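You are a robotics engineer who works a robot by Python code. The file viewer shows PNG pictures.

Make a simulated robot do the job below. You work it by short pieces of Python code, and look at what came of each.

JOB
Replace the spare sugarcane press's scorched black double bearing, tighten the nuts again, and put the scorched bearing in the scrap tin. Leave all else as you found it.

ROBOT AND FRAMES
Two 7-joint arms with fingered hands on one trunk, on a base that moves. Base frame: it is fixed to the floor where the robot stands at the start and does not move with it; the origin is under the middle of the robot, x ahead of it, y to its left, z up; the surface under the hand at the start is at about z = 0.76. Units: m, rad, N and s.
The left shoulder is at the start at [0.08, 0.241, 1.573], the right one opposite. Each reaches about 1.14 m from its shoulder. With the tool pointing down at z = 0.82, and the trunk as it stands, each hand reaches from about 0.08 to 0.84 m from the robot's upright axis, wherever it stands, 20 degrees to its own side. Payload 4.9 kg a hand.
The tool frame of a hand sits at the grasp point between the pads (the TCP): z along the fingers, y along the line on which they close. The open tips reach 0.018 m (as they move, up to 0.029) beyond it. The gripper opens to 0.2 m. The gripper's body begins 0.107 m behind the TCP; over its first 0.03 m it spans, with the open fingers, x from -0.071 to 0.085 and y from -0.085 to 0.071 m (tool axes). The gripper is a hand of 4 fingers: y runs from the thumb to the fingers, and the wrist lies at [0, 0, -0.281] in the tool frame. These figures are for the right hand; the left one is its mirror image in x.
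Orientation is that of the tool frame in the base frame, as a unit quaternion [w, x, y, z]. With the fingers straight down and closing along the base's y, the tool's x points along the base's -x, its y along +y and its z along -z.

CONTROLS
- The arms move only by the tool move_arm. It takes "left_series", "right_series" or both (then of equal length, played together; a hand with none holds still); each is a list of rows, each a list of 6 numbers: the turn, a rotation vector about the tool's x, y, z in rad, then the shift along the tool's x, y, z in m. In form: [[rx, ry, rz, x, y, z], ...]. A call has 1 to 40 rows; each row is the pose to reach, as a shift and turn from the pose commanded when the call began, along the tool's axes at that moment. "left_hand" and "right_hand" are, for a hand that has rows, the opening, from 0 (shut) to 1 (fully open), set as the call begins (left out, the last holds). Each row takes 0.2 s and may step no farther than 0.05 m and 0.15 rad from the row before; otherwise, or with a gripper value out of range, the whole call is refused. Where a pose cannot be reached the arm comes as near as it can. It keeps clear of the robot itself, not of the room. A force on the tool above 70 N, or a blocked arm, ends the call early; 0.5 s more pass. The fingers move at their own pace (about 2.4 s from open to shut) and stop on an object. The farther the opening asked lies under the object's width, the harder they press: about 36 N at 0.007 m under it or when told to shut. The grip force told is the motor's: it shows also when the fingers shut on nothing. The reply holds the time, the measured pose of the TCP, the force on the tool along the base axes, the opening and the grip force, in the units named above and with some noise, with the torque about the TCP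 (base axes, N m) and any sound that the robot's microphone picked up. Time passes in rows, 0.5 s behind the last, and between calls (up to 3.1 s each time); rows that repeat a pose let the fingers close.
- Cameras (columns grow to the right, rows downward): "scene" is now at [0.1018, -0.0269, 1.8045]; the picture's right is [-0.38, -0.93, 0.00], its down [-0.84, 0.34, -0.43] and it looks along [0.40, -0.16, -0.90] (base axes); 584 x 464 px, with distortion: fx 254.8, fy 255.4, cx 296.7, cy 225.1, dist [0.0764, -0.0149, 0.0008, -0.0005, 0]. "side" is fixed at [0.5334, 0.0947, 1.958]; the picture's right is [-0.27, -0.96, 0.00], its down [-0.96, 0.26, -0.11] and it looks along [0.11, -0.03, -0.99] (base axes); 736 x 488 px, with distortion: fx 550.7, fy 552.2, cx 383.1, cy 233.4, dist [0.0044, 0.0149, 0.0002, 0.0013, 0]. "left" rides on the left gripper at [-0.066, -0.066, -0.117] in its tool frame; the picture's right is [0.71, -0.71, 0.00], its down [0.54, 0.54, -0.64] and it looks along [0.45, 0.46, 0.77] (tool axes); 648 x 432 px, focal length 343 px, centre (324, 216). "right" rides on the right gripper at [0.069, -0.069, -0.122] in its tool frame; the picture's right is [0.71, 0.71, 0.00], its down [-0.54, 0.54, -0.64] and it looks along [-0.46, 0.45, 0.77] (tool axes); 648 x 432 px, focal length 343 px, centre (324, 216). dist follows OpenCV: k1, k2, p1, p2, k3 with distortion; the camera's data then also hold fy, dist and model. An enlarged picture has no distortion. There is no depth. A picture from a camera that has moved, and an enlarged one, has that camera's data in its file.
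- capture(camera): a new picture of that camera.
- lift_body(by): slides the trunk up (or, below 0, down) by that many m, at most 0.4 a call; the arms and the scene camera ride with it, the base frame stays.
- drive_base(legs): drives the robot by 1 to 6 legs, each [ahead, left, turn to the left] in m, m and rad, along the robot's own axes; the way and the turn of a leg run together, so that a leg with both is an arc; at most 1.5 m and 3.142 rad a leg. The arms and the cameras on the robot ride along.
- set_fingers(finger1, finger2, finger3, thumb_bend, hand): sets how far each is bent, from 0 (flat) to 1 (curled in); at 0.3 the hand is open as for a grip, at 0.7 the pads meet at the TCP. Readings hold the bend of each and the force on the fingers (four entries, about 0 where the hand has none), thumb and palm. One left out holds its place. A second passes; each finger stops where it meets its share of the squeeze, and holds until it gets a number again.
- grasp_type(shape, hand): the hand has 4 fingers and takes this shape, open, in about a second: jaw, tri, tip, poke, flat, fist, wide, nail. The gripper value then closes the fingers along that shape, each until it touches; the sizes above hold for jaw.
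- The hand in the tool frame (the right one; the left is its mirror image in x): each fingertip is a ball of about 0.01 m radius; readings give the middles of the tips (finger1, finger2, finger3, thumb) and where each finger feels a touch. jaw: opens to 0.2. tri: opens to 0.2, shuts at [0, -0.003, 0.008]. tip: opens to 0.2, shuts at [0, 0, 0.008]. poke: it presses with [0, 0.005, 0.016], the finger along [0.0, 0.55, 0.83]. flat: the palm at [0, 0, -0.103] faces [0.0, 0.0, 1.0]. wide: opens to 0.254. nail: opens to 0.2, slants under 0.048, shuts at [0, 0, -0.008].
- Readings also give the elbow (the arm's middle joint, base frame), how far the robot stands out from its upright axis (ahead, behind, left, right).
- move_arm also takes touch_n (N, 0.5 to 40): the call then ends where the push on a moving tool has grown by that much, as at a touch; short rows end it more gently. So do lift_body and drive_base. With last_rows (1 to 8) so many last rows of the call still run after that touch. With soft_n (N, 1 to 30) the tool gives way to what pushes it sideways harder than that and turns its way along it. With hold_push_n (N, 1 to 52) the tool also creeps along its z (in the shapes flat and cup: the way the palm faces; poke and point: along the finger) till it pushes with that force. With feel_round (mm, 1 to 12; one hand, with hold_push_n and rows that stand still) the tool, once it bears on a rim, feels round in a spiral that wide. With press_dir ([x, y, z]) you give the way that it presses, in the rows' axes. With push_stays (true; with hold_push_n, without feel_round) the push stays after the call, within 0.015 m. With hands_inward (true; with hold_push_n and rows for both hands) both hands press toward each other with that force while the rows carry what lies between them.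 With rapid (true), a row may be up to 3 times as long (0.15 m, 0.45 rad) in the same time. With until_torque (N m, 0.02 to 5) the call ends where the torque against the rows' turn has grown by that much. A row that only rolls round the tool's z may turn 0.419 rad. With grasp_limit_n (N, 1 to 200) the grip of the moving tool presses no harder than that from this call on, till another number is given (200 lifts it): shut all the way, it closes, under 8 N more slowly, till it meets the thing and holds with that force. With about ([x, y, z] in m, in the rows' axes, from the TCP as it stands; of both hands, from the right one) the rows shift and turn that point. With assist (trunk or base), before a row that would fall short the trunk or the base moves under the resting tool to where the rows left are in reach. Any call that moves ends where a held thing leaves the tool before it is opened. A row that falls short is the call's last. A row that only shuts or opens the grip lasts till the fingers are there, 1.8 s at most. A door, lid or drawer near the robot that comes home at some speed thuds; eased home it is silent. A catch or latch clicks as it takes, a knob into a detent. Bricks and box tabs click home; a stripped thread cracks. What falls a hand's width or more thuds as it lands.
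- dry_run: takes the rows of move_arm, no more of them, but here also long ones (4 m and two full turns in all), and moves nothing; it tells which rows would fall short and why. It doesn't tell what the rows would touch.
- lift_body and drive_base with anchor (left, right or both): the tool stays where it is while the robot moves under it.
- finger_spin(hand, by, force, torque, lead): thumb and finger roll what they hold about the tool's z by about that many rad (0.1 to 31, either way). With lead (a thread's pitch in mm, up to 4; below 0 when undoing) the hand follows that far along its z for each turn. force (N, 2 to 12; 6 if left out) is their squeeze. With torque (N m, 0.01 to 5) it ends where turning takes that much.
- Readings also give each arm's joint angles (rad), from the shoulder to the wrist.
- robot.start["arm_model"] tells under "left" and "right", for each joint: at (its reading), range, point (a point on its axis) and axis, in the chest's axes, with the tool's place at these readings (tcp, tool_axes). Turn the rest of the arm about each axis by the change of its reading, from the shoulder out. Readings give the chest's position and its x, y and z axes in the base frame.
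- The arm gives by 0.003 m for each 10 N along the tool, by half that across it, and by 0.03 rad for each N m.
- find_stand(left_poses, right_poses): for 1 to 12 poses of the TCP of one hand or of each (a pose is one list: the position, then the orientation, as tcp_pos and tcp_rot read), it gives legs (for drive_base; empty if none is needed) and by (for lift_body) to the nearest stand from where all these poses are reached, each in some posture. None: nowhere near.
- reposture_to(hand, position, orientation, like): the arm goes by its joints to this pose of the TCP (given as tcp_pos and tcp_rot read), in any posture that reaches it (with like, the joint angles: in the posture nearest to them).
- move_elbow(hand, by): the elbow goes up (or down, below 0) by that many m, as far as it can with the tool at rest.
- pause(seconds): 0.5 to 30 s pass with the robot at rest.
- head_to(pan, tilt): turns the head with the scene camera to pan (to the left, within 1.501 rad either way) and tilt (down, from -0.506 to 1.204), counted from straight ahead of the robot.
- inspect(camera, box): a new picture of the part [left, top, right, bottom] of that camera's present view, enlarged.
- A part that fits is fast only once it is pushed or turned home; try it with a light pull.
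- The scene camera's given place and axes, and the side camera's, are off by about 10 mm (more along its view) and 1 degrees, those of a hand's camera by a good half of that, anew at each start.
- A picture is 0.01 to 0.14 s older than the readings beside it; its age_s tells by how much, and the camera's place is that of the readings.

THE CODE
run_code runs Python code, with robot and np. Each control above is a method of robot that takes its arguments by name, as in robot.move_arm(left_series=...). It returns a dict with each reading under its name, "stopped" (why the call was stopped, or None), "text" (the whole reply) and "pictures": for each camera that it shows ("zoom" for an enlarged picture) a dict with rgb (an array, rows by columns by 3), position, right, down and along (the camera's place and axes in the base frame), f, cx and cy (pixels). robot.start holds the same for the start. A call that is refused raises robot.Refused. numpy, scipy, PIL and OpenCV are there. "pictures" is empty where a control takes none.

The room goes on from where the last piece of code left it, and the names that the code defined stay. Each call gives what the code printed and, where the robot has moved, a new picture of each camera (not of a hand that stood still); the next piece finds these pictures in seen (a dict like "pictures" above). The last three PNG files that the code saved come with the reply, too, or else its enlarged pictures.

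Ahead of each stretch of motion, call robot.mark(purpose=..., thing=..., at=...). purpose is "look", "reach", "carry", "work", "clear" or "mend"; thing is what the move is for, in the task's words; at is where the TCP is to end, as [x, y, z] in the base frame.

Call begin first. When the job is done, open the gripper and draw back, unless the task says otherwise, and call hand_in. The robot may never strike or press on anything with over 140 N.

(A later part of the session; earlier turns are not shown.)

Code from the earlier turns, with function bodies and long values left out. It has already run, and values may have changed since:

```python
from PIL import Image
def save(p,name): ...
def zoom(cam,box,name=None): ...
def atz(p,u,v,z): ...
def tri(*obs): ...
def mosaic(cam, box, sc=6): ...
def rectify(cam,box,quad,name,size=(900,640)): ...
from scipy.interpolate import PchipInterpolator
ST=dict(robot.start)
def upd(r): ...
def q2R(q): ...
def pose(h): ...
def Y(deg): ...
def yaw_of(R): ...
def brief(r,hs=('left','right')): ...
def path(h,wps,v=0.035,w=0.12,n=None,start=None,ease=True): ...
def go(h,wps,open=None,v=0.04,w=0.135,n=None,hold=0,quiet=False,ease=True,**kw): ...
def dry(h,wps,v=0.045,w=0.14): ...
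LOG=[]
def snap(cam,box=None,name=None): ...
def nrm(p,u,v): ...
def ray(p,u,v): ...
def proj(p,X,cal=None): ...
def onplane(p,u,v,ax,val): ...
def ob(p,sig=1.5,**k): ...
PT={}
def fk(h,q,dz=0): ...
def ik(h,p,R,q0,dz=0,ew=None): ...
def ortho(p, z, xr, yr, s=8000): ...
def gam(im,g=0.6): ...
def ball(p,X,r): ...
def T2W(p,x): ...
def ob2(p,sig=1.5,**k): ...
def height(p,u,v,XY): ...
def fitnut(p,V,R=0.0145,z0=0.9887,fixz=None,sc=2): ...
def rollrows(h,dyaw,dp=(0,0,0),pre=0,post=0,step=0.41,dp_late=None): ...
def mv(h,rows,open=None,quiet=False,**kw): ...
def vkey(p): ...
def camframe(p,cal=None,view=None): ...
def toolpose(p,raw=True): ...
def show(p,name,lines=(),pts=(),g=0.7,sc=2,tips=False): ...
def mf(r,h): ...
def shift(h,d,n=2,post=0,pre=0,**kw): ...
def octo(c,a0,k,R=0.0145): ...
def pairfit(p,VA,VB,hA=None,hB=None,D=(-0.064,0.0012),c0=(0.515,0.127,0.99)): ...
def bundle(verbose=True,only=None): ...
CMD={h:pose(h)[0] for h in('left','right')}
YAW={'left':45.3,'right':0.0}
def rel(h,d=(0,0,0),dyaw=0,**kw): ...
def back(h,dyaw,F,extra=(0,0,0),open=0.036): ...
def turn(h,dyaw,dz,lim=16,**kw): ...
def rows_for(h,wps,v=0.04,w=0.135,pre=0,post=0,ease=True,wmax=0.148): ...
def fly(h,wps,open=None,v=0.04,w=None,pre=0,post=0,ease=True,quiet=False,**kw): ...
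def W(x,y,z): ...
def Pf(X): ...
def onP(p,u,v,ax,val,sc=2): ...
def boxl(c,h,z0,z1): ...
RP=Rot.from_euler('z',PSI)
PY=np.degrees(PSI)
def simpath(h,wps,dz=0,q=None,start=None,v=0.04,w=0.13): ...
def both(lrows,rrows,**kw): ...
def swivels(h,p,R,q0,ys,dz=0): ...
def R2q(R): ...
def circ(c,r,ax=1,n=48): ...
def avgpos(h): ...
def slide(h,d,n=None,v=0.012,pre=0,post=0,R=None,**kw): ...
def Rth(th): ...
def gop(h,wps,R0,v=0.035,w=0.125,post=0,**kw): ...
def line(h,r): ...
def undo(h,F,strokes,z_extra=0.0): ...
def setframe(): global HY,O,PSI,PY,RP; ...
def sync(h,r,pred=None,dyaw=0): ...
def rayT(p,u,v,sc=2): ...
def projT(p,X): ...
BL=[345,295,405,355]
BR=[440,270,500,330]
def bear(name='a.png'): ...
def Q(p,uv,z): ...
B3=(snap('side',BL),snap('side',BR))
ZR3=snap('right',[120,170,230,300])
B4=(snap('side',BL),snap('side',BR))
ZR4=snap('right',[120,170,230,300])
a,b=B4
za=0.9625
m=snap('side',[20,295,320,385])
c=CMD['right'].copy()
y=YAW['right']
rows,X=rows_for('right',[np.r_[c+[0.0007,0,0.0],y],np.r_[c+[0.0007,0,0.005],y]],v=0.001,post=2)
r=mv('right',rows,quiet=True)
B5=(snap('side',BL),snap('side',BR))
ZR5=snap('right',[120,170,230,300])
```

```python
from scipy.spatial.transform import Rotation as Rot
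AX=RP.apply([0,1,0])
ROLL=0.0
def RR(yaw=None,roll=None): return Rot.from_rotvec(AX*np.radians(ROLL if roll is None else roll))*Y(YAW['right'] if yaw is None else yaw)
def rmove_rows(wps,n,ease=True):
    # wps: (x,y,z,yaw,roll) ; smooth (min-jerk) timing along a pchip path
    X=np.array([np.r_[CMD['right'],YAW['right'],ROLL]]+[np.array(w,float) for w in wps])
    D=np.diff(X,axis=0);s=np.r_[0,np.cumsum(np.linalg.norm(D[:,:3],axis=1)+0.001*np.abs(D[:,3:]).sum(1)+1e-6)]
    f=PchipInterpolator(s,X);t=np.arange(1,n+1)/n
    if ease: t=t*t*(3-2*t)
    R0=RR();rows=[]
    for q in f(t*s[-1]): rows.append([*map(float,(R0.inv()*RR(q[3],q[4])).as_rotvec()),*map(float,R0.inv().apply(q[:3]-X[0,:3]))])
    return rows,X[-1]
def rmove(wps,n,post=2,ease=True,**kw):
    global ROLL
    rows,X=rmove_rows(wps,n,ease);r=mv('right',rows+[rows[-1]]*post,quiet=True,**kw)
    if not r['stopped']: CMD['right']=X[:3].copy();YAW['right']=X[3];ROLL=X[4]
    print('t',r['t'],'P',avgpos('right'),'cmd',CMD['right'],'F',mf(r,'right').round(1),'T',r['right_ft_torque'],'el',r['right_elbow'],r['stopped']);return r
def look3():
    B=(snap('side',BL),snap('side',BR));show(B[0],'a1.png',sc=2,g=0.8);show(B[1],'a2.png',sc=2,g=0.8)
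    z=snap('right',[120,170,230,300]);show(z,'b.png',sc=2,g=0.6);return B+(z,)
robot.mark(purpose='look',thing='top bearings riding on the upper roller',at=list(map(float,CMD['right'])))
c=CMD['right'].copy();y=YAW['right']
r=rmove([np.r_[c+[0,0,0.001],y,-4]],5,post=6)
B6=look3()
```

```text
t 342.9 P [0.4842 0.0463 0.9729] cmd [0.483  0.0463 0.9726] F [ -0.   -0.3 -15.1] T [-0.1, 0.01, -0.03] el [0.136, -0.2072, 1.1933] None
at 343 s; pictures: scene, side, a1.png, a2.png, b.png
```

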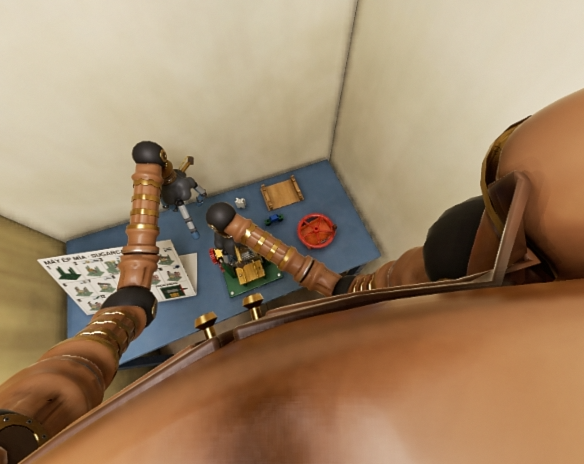

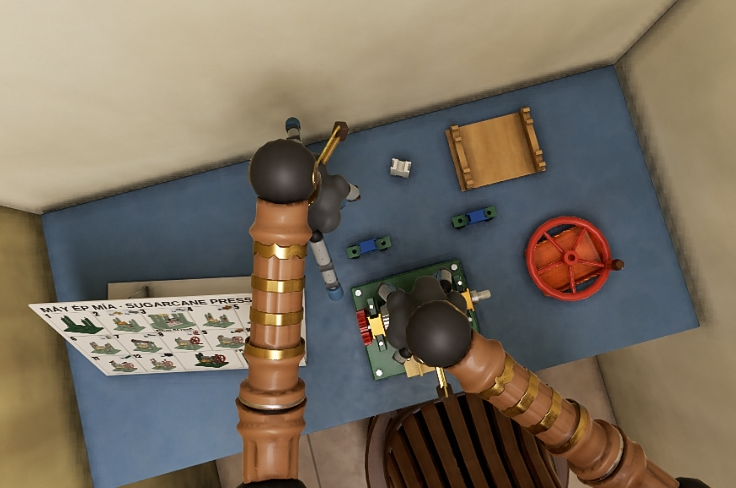

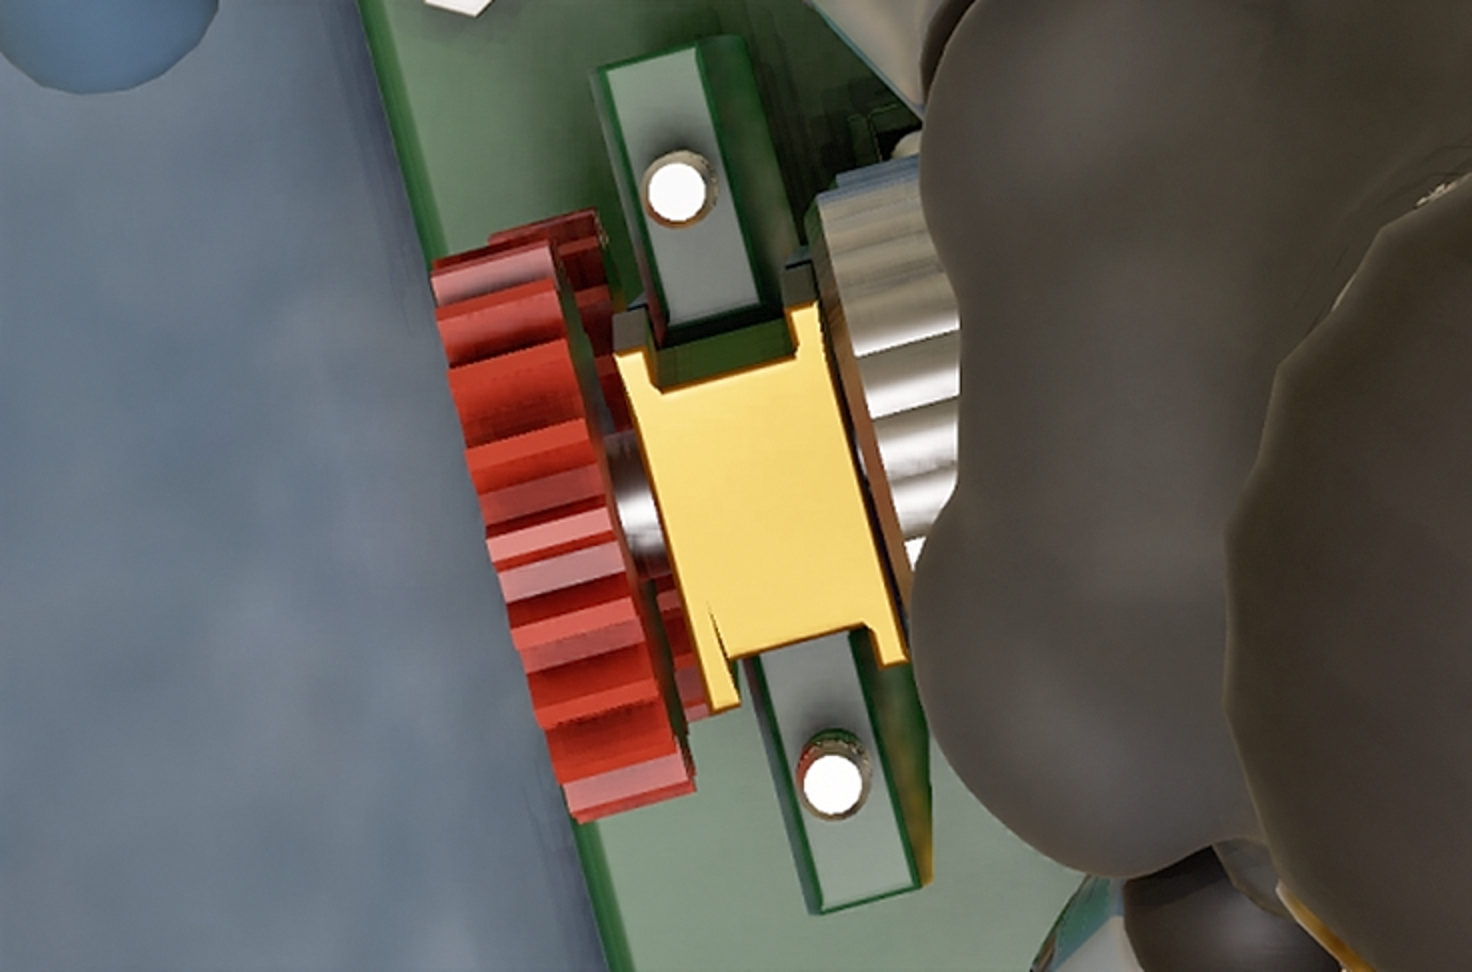

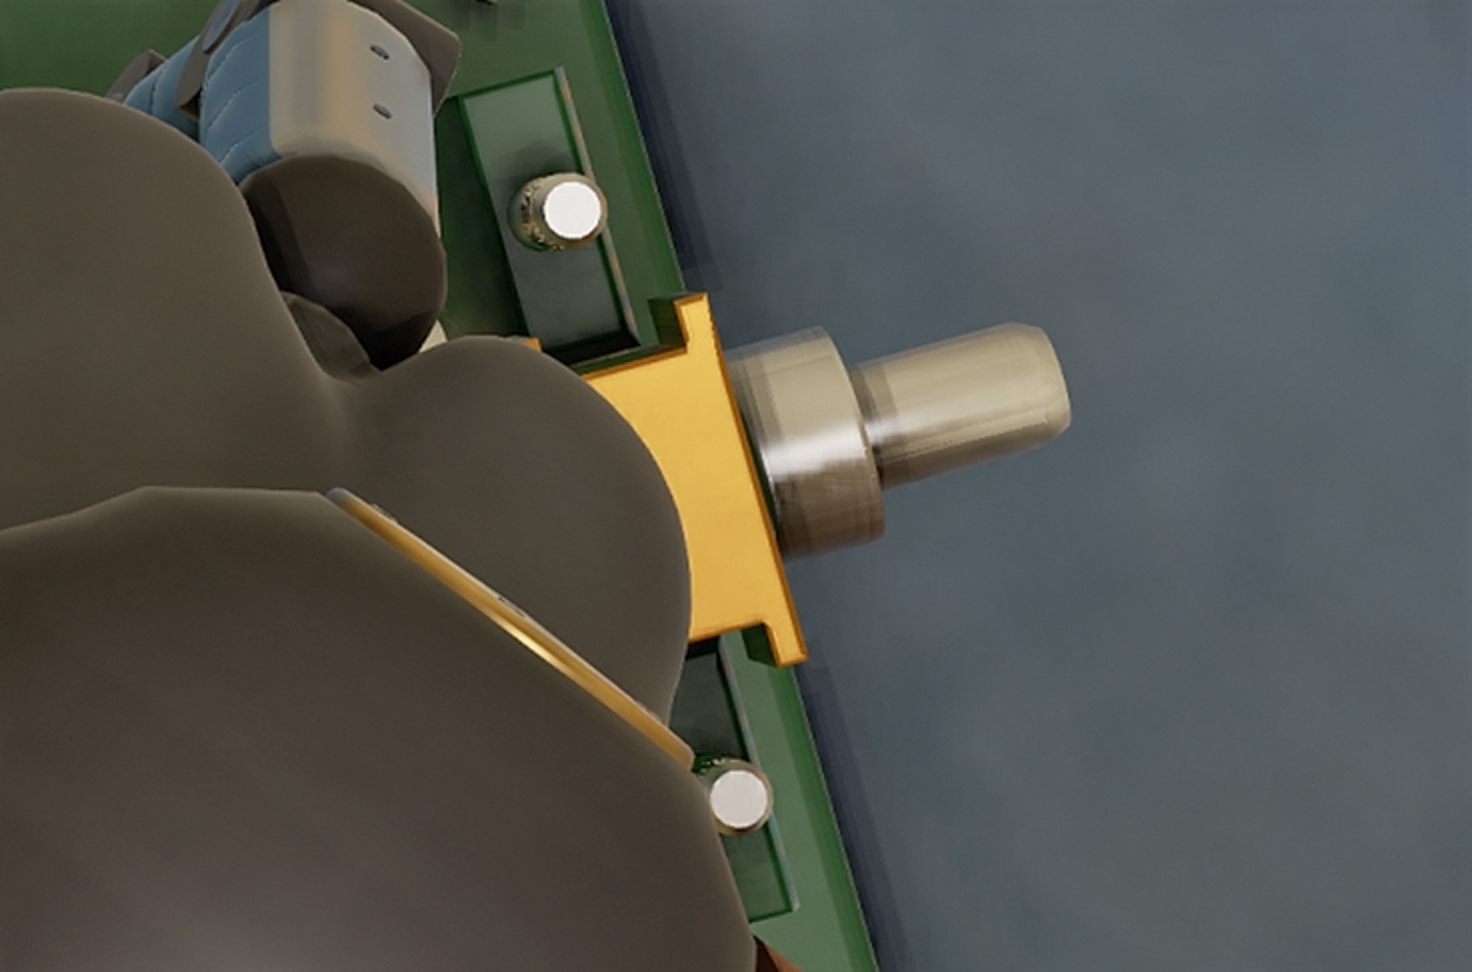

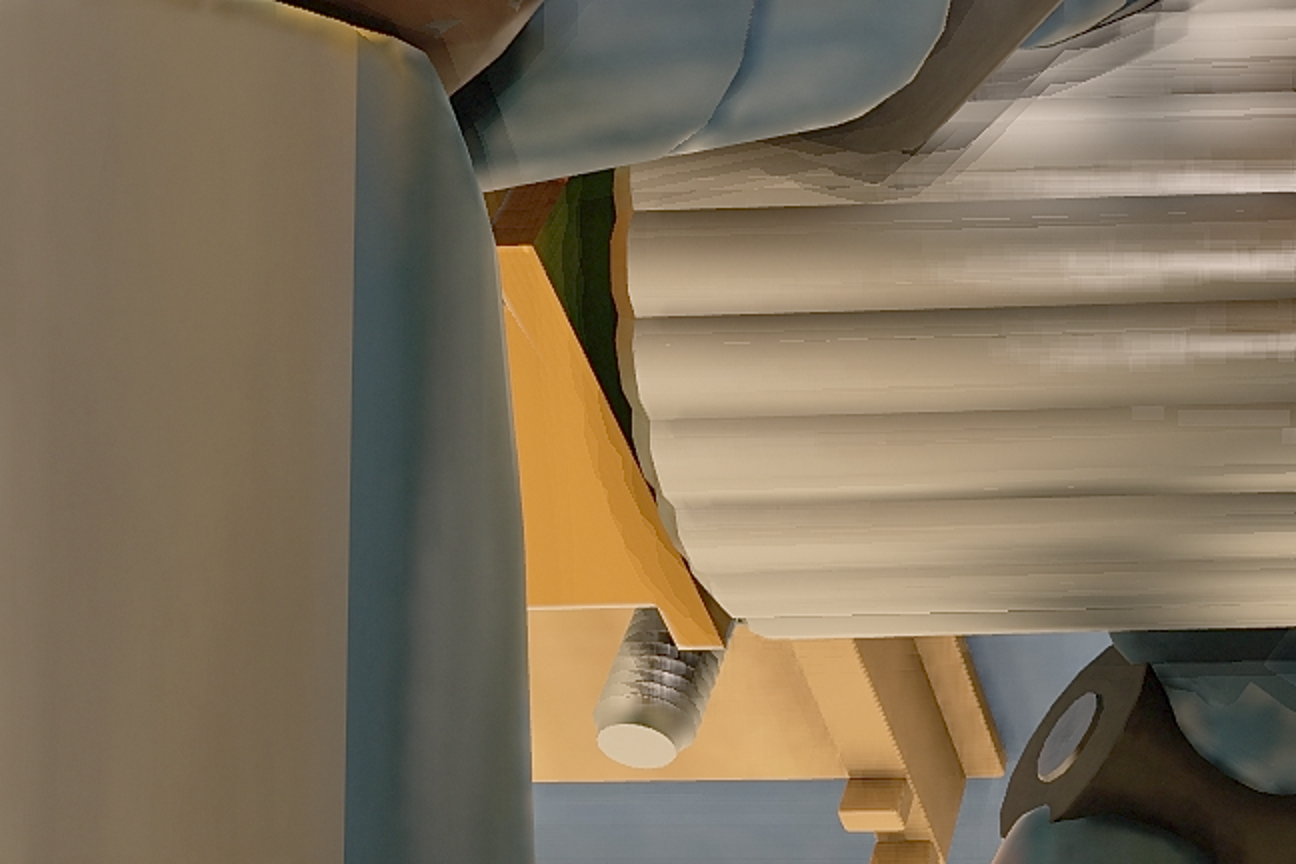

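```python
robot.mark(purpose='carry',thing='upper roller with its top bearings',at=[0.481,-0.19,1.023])
c=CMD['right'].copy();y=YAW['right']
ROLL_EXIT=dict(cmd=c.copy(),yaw=y,B=B5)
print(ST['right_joint angles'],[j['range'] for j in robot.start['arm_model']['right']['joints']] if 'joints' in robot.start['arm_model']['right'] else robot.start['arm_model']['right'].keys())
r=rmove([np.r_[c[:2],0.985,y,-1.0],np.r_[c[:2],1.009,y,1.2],np.r_[c[0]-0.0002,c[1]-0.02,1.022,y,1.2],np.r_[c[0]-0.0013,-0.07,1.023,y,1.2]],20,post=1)
print(r['right_joint angles'])
s=snap('side',[400,240,580,360]);show(s,'a1.png',sc=2,g=0.8)
z=snap('right',[120,170,230,300]);show(z,'b.png',sc=2,g=0.6)
```

```text
[-0.393, 0.058, -0.265, 1.77, -0.028, -1.77, -0.099] dict_keys(['at', 'range', 'point', 'axis', 'slides', 'tcp', 'tool_axes'])
t 347.6 P [ 0.4841 -0.0706  1.0245] cmd [ 0.4817 -0.07    1.023 ] F [ -0.4   0.  -15.1] T [-0.13, -0.01, -0.03] el [0.119, -0.223, 1.1877] None
[-0.25, 0.0, -0.15, 1.96, 0.007, -1.977, -0.349]
at 348 s; pictures: scene, right, side, a1.png, b.png
```

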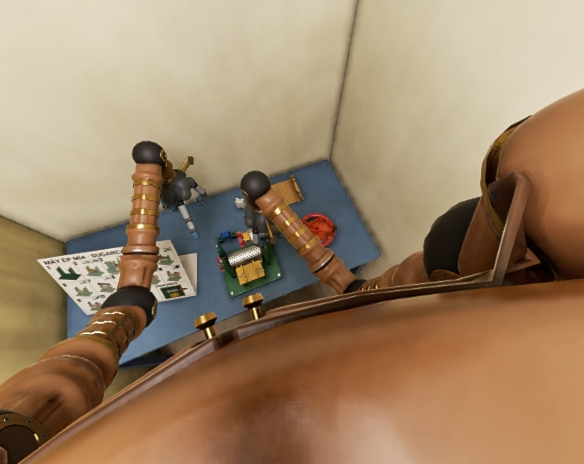

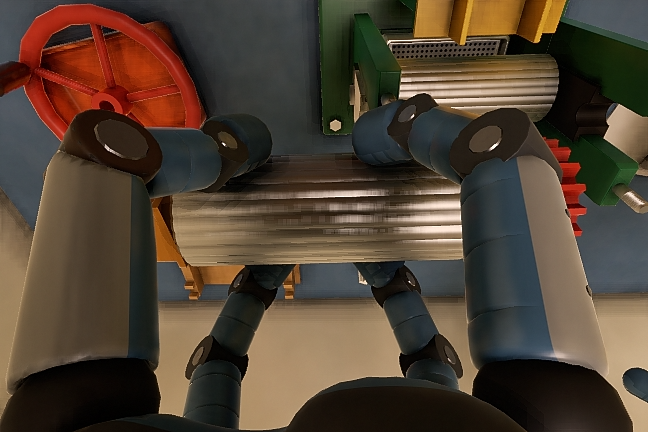

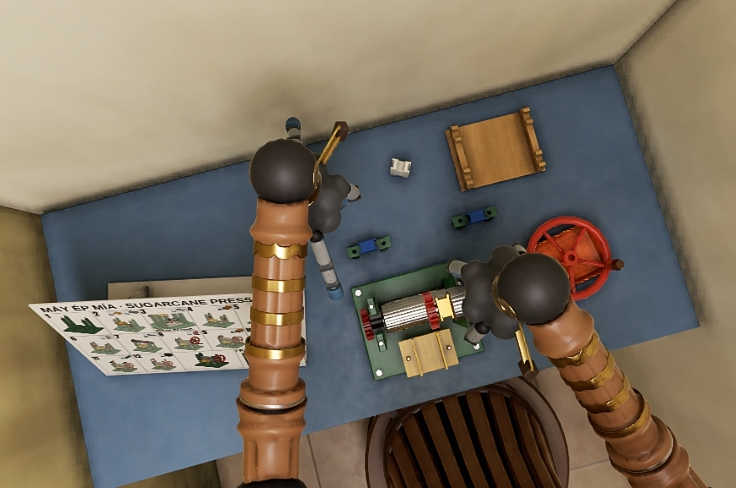

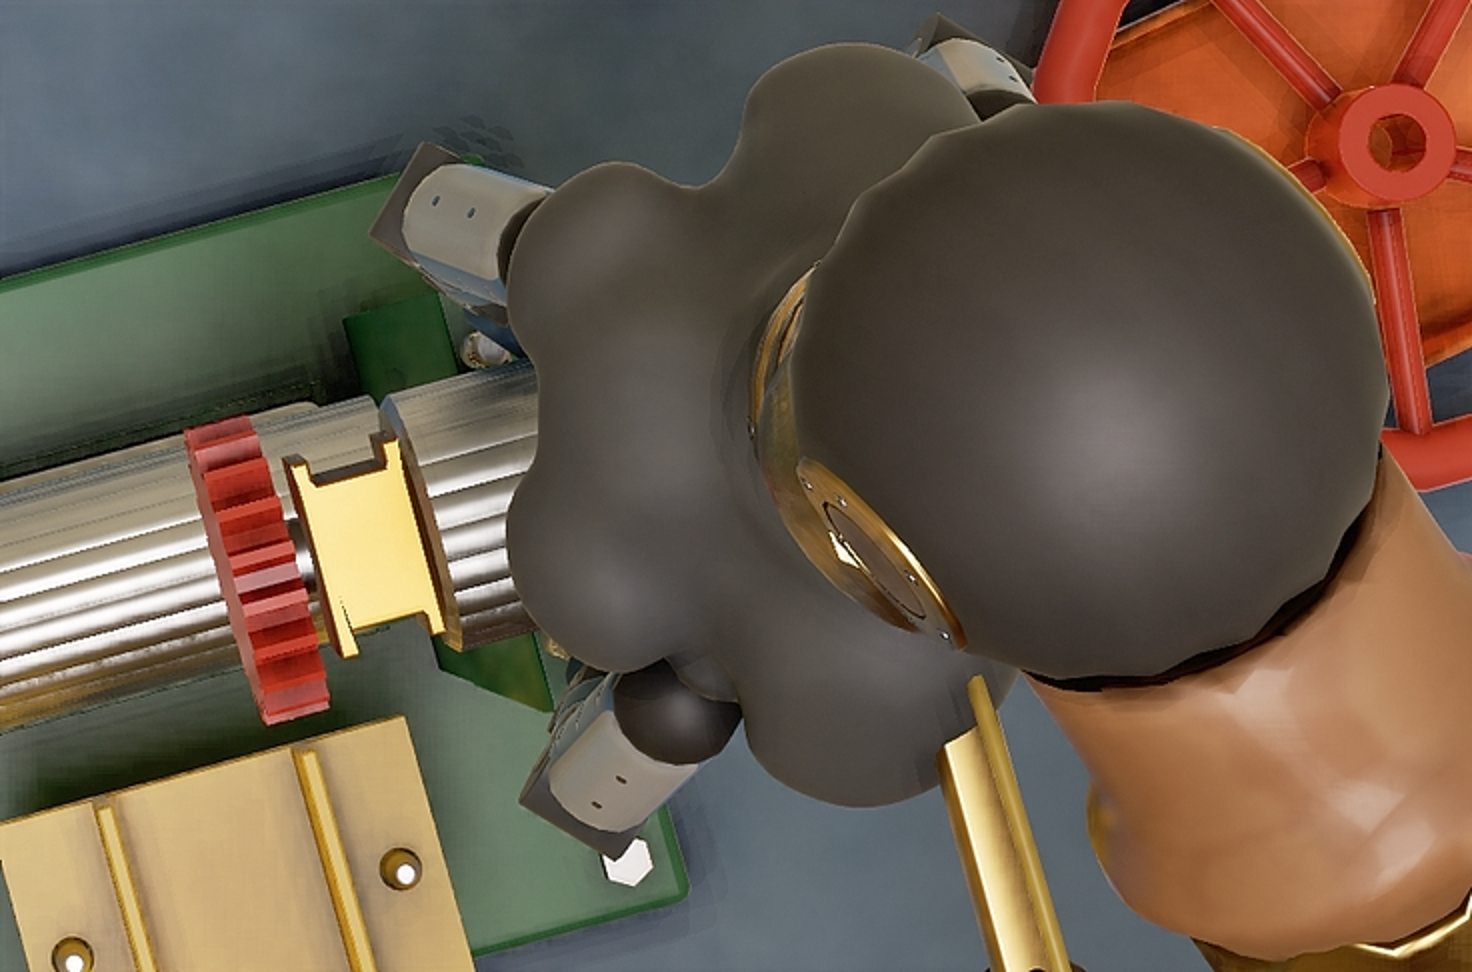

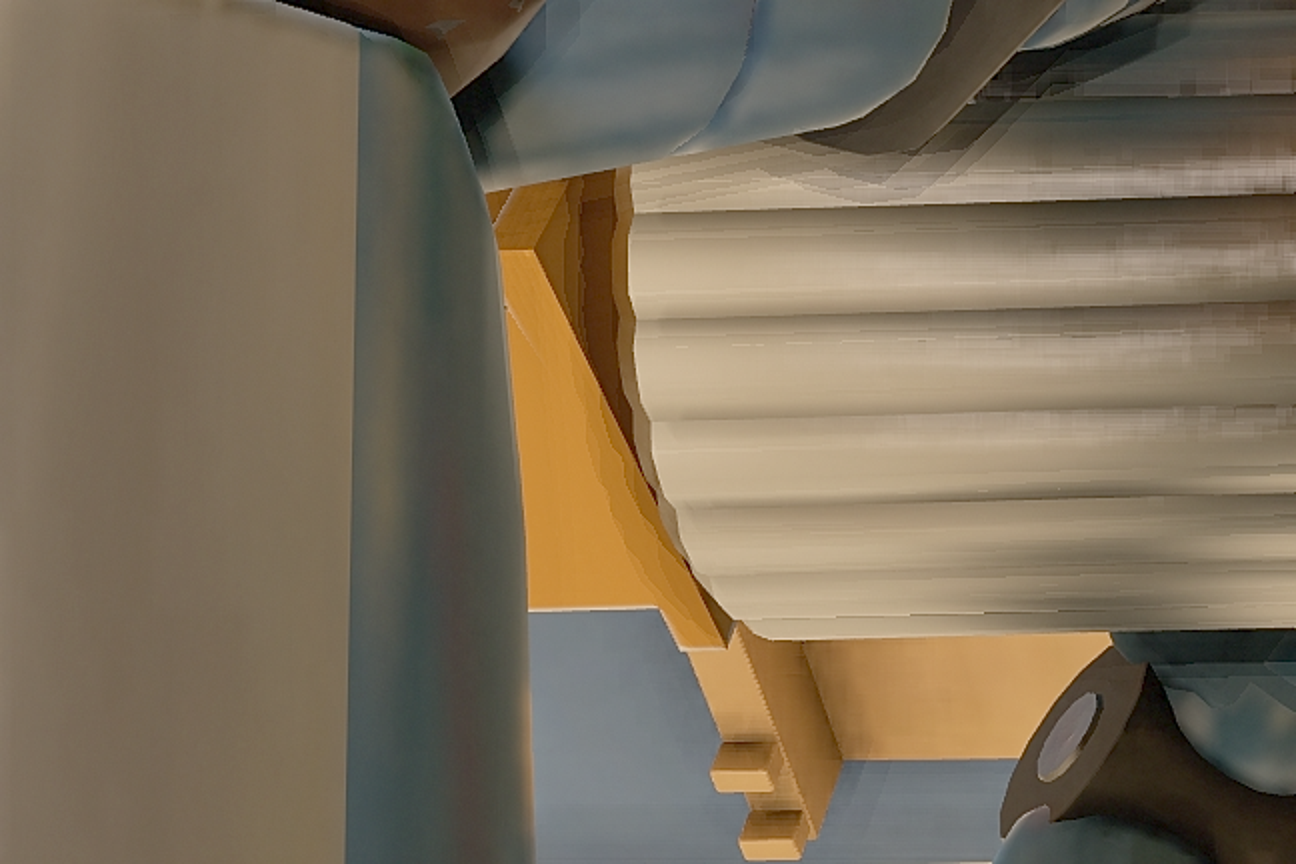

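```python
Z7=z
B7=snap('side',[415,280,475,335]);show(B7,'a1.png',sc=2,g=0.8)
def crop(p,box,s=6,g=0.6):
    im=Image.fromarray(gam(np.asarray(p['rgb']),g)).crop(box);return im.resize((im.width*s,im.height*s),Image.BICUBIC)
ims=[B3 and ZR3,ZR4,ZR5,B6[2],Z7]
W1=Image.new('RGB',(5*300,2*300+240))
for i,p in enumerate(ims):
    W1.paste(crop(p,(245,100,295,150)),(i*300,0));W1.paste(crop(p,(330,290,380,340)),(i*300,300));W1.paste(crop(p,(295,135,345,175)),(i*300,600))
W1.save('a2.png')
```

```text
at 348 s; pictures: a1.png, a2.png
```

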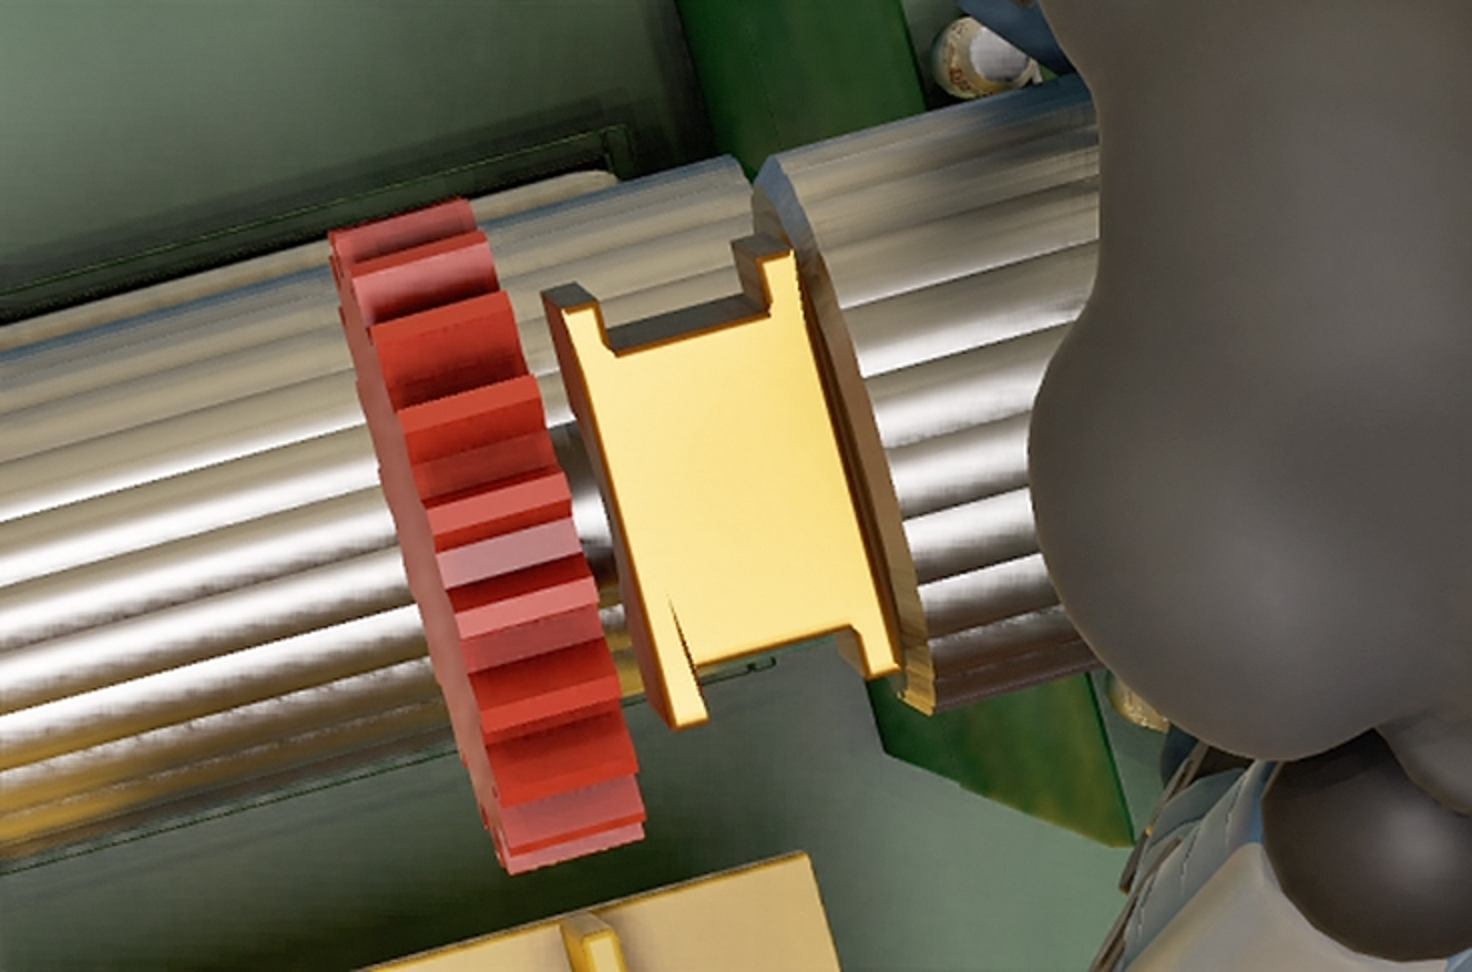

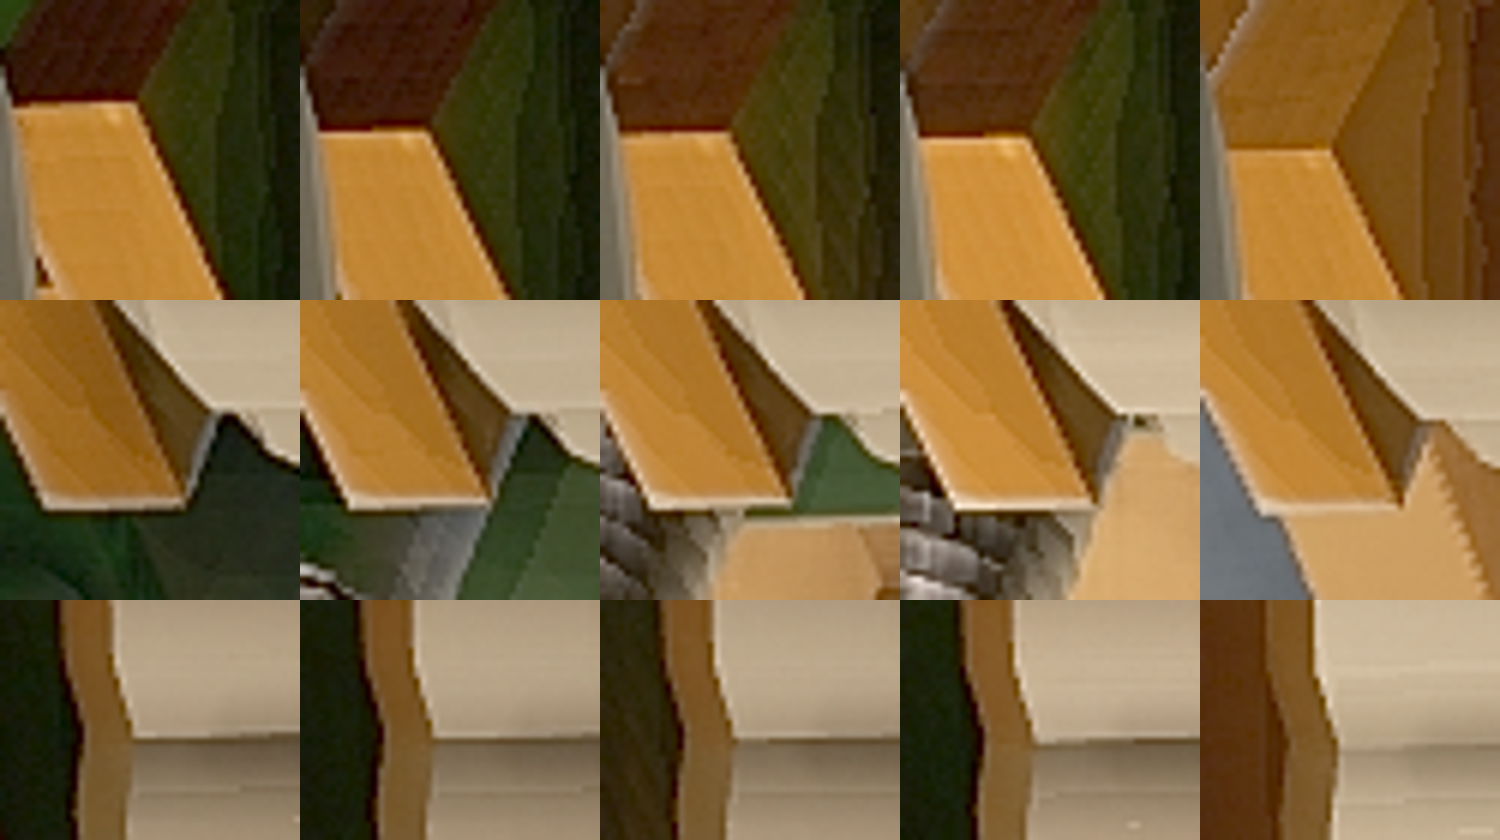

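```python
def tiltL(p,bot,top,za):
    d=np.mean([Q(p,t,za+.021)-Q(p,b,za) for b,t in zip(bot,top)],0);return np.degrees(np.arcsin(d[0]/21)).round(1),d.round(1)
print('B4',tiltL(B4[0],[(611,322),(804,272)],[(608,347),(808,295)],.9625))
print('B5',tiltL(B5[0],[(604,305),(800,255)],[(602,330),(804,280)],.9685))
print('B6',tiltL(B6[0],[(614,314),(810,262)],[(613,352),(817,301)],.9695))
print('B7',tiltL(B7,[(541,294),(731,241)],[(563,311),(762,259)],1.021))
k=snap('side',[430,95,560,200]);show(k,'a1.png',sc=2,g=0.8)
k2=snap('right',[160,250,330,330]);show(k2,'a2.png',sc=2,g=0.6)
print(robot.start['arm_model']['right']['range'])
```

```text
B4 (np.float64(-5.3), array([-2. , -0.1, 21. ]))
B5 (np.float64(-5.7), array([-2.1, -0.1, 21. ]))
B6 (np.float64(-9.5), array([-3.5,  0.1, 21. ]))
B7 (np.float64(-4.6), array([-1.7, -0. , 21. ]))
[[-1.8675, 1.8675], [-1.15192, 2.16421], [-2.56563, 2.56563], [0.03491, 2.56563], [-2.86234, 2.86234], [-2.00713, 2.00713], [-3.00197, 3.00197]]
at 348 s; pictures: a1.png, a2.png
```

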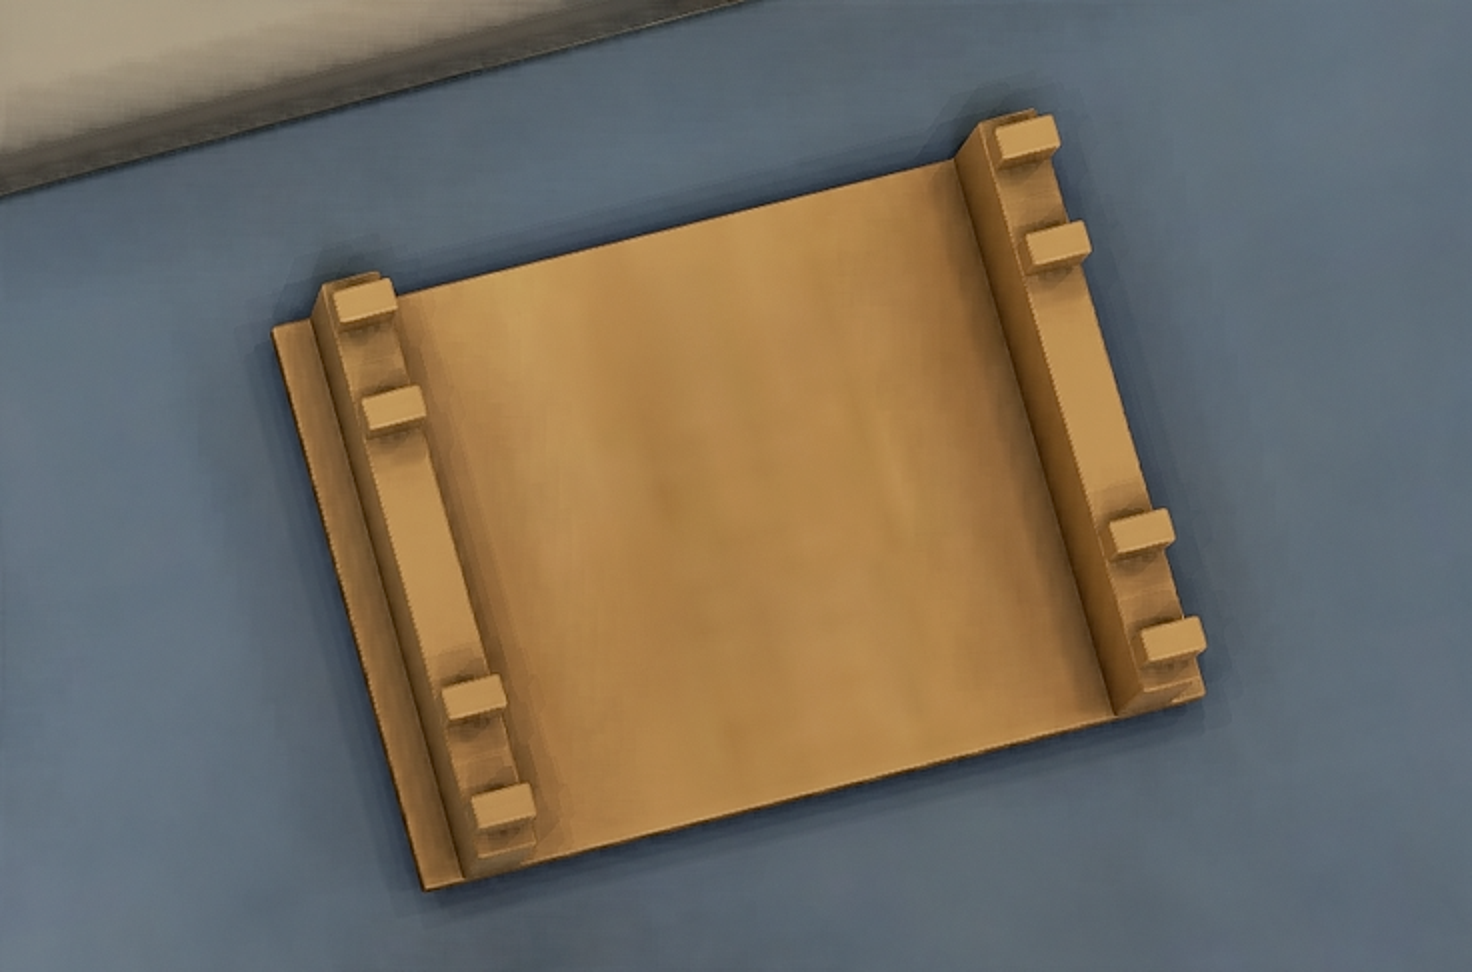

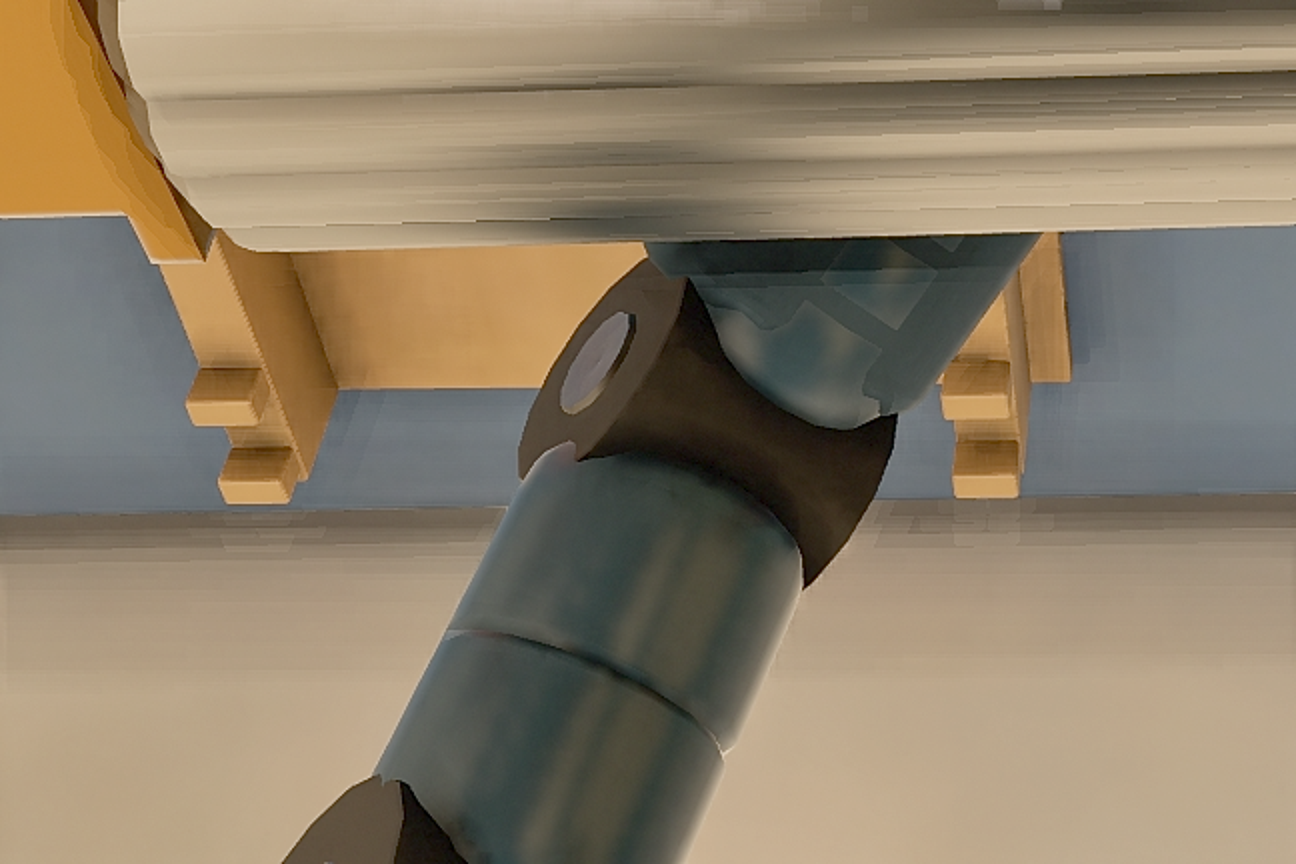

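```python
print({k:v for k,v in ST.items() if k.startswith('left') or 'chest' in k or 'trunk' in k})
c=CMD['right'].copy();y=YAW['right']
rr,XR=rmove_rows([np.r_[0.4808,-0.15,1.021,y,1.2],np.r_[0.4803,-0.19,1.012,y,1.2]],14)
print(robot.dry_run(right_series=rr)['text'])
SL=W(0,HY,0)
lr,XL=rows_for('left',[(SL[0],SL[1],1.01),(SL[0],SL[1],0.9175),(SL[0],SL[1],1.047)])
print(robot.dry_run(left_series=lr)['text'])
```

```text
{'left_tcp_pos': [0.7004, 0.1721, 1.0182], 'left_tcp_rot': [0.001, 0.007, 1.0, -0.003], 'left_force': [-0.9, 0.1, 0.1], 'left_ft_torque': [0.0, -0.01, 0.02], 'left_width': 0.0397, 'left_grasp_force': 0.0, 'left_shape': 'tip', 'left_bend': [0.0, 0.62, 0.0, 0.62], 'left_finger forces': [0.1, 0.1, 0.1, 0.1, 0.1, 0.0], 'left_fingertips': [[-0.1457, -0.0006, -0.0142], [0.0002, 0.0291, 0.0086], [0.1462, -0.0004, -0.0124], [0.0002, -0.0292, 0.0084]], 'left_joint angles': [0.384, 0.471, -0.721, 1.436, 0.312, -1.784, 1.908], 'left_elbow': [0.3063, 0.3011, 1.2506], 'trunk travel left (down, up)': [-0.653, 0.187], 'chest position': [0.0063, 0.0009, 1.635], 'chest axes': [[1.0, 0.0, -0.0044], [0.0, 1.0, -0.0003], [0.0044, 0.0003, 1.0]], "left joints allow a turn about the tool's z of": [5.411, -1.222], 'left hand out of reach, approached as far as the arm can': 'row 1', 'left_mean force': [-0.07, 0.01, 0.15], 'left_touch': [None, [-0.0001, 0.0127, 0.0071], None, [0.0003, -0.0101, 0.0077]]}
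every row is in reach
right fingertips at the last pose, as now bent (base frame): [[0.449, -0.166, 1.007], [0.515, -0.166, 1.005], [0.514, -0.215, 1.005], [0.449, -0.221, 1.007]]
every row is in reach
left fingertips at the last pose, as now bent (base frame): [[0.631, 0.125, 1.061], [0.486, 0.156, 1.039], [0.339, 0.129, 1.059], [0.485, 0.098, 1.039]]
at 348 s; pictures: scene, side
```

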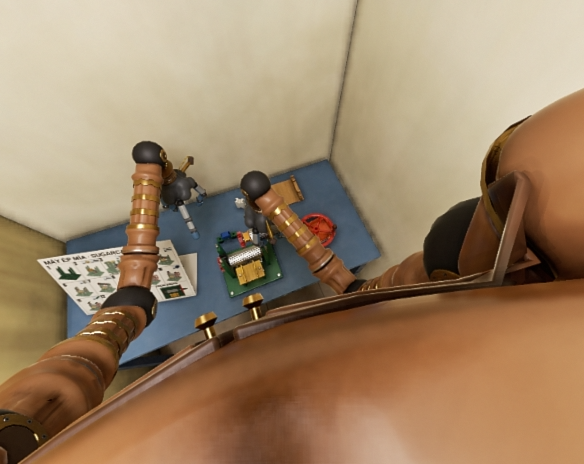

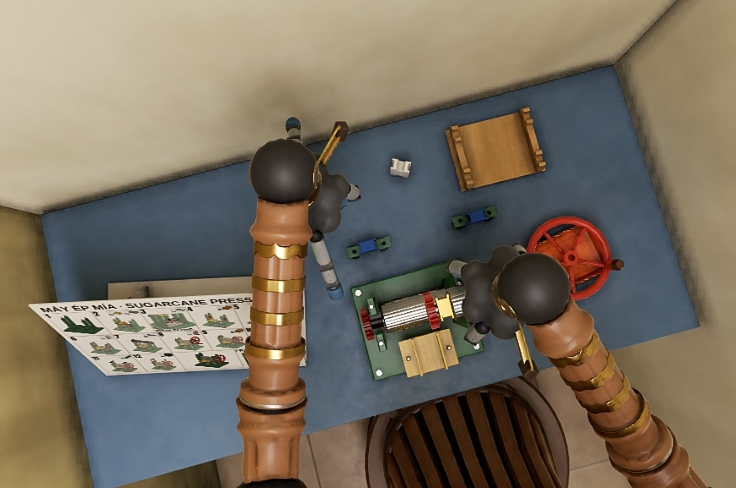

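```python
robot.mark(purpose='reach',thing='scorched black double bearing',at=[float(SL[0]),float(SL[1]),0.9175])
rr,XR=rmove_rows([np.r_[0.4808,-0.14,1.017,y,1.2],np.r_[0.4803,-0.19,1.008,y,1.2]],14)
lr,XL=rows_for('left',[(0.58,SL[1]+0.002,1.017,PY),(SL[0]+0.012,SL[1],0.995,PY),(SL[0],SL[1],0.95,PY)],v=0.022)
print(len(rr),len(lr))
r=both(lr+[lr[-1]],rr)
CMD['right']=XR[:3].copy();sync('left',r,XL[:3],XL[3]-YAW['left']);line('left',r);line('right',r);print(r['right_joint angles'])
def zr(name=None):
    z=snap('right',[120,170,230,300]);z['t']=ST['t'];ZRS.append(z)
    ims=[ZR4]+ZRS[-4:];W1=Image.new('RGB',(5*300,540))
    for i,p in enumerate(ims): W1.paste(crop(p,(245,100,295,150)),(i*300,0));W1.paste(crop(p,(295,135,345,175)),(i*300,300))
    if name: W1.save(name)
ZRS=[Z7];zr('a3.png')
L30=snap('left');show(L30,'a1.png',tips=True,lines=[[W(x,HY+yy,0.923) for x,yy in [(-.02,-.0108),(.02,-.0108),(.02,.0108),(-.02,.0108),(-.02,-.0108)]]],pts=[PT['sLF'],PT['sLN']],g=0.55)
B8=snap('side',[475,262,555,322]);show(B8,'a2.png',g=.8)
```

```text
14 13
t 351.6 left [0.4835 0.1258 0.9518] yaw -0.7 F [ 0.7 -0.7  0.2] T [0.0, 0.01, -0.04] w 0.0397 ff [0.0, 0.0, 0.0, 0.0, 0.0, 0.0] | cmd [0.4844 0.1252 0.9504] el y 0.21 
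t 351.6 right [ 0.482  -0.1925  1.0075] yaw -47.2 F [  0.    0.  -15.5] T [-0.08, 0.02, 0.01] w 0.0747 ff [33.6, 32.8, 33.2, 0.1, 31.8, 0.0] | cmd [ 0.4803 -0.19    1.008 ] el y -0.24 
[-0.119, -0.079, -0.005, 2.002, 0.002, -1.944, -0.625]
at 352 s; pictures: scene, right, left, side, a3.png, a1.png, a2.png
```

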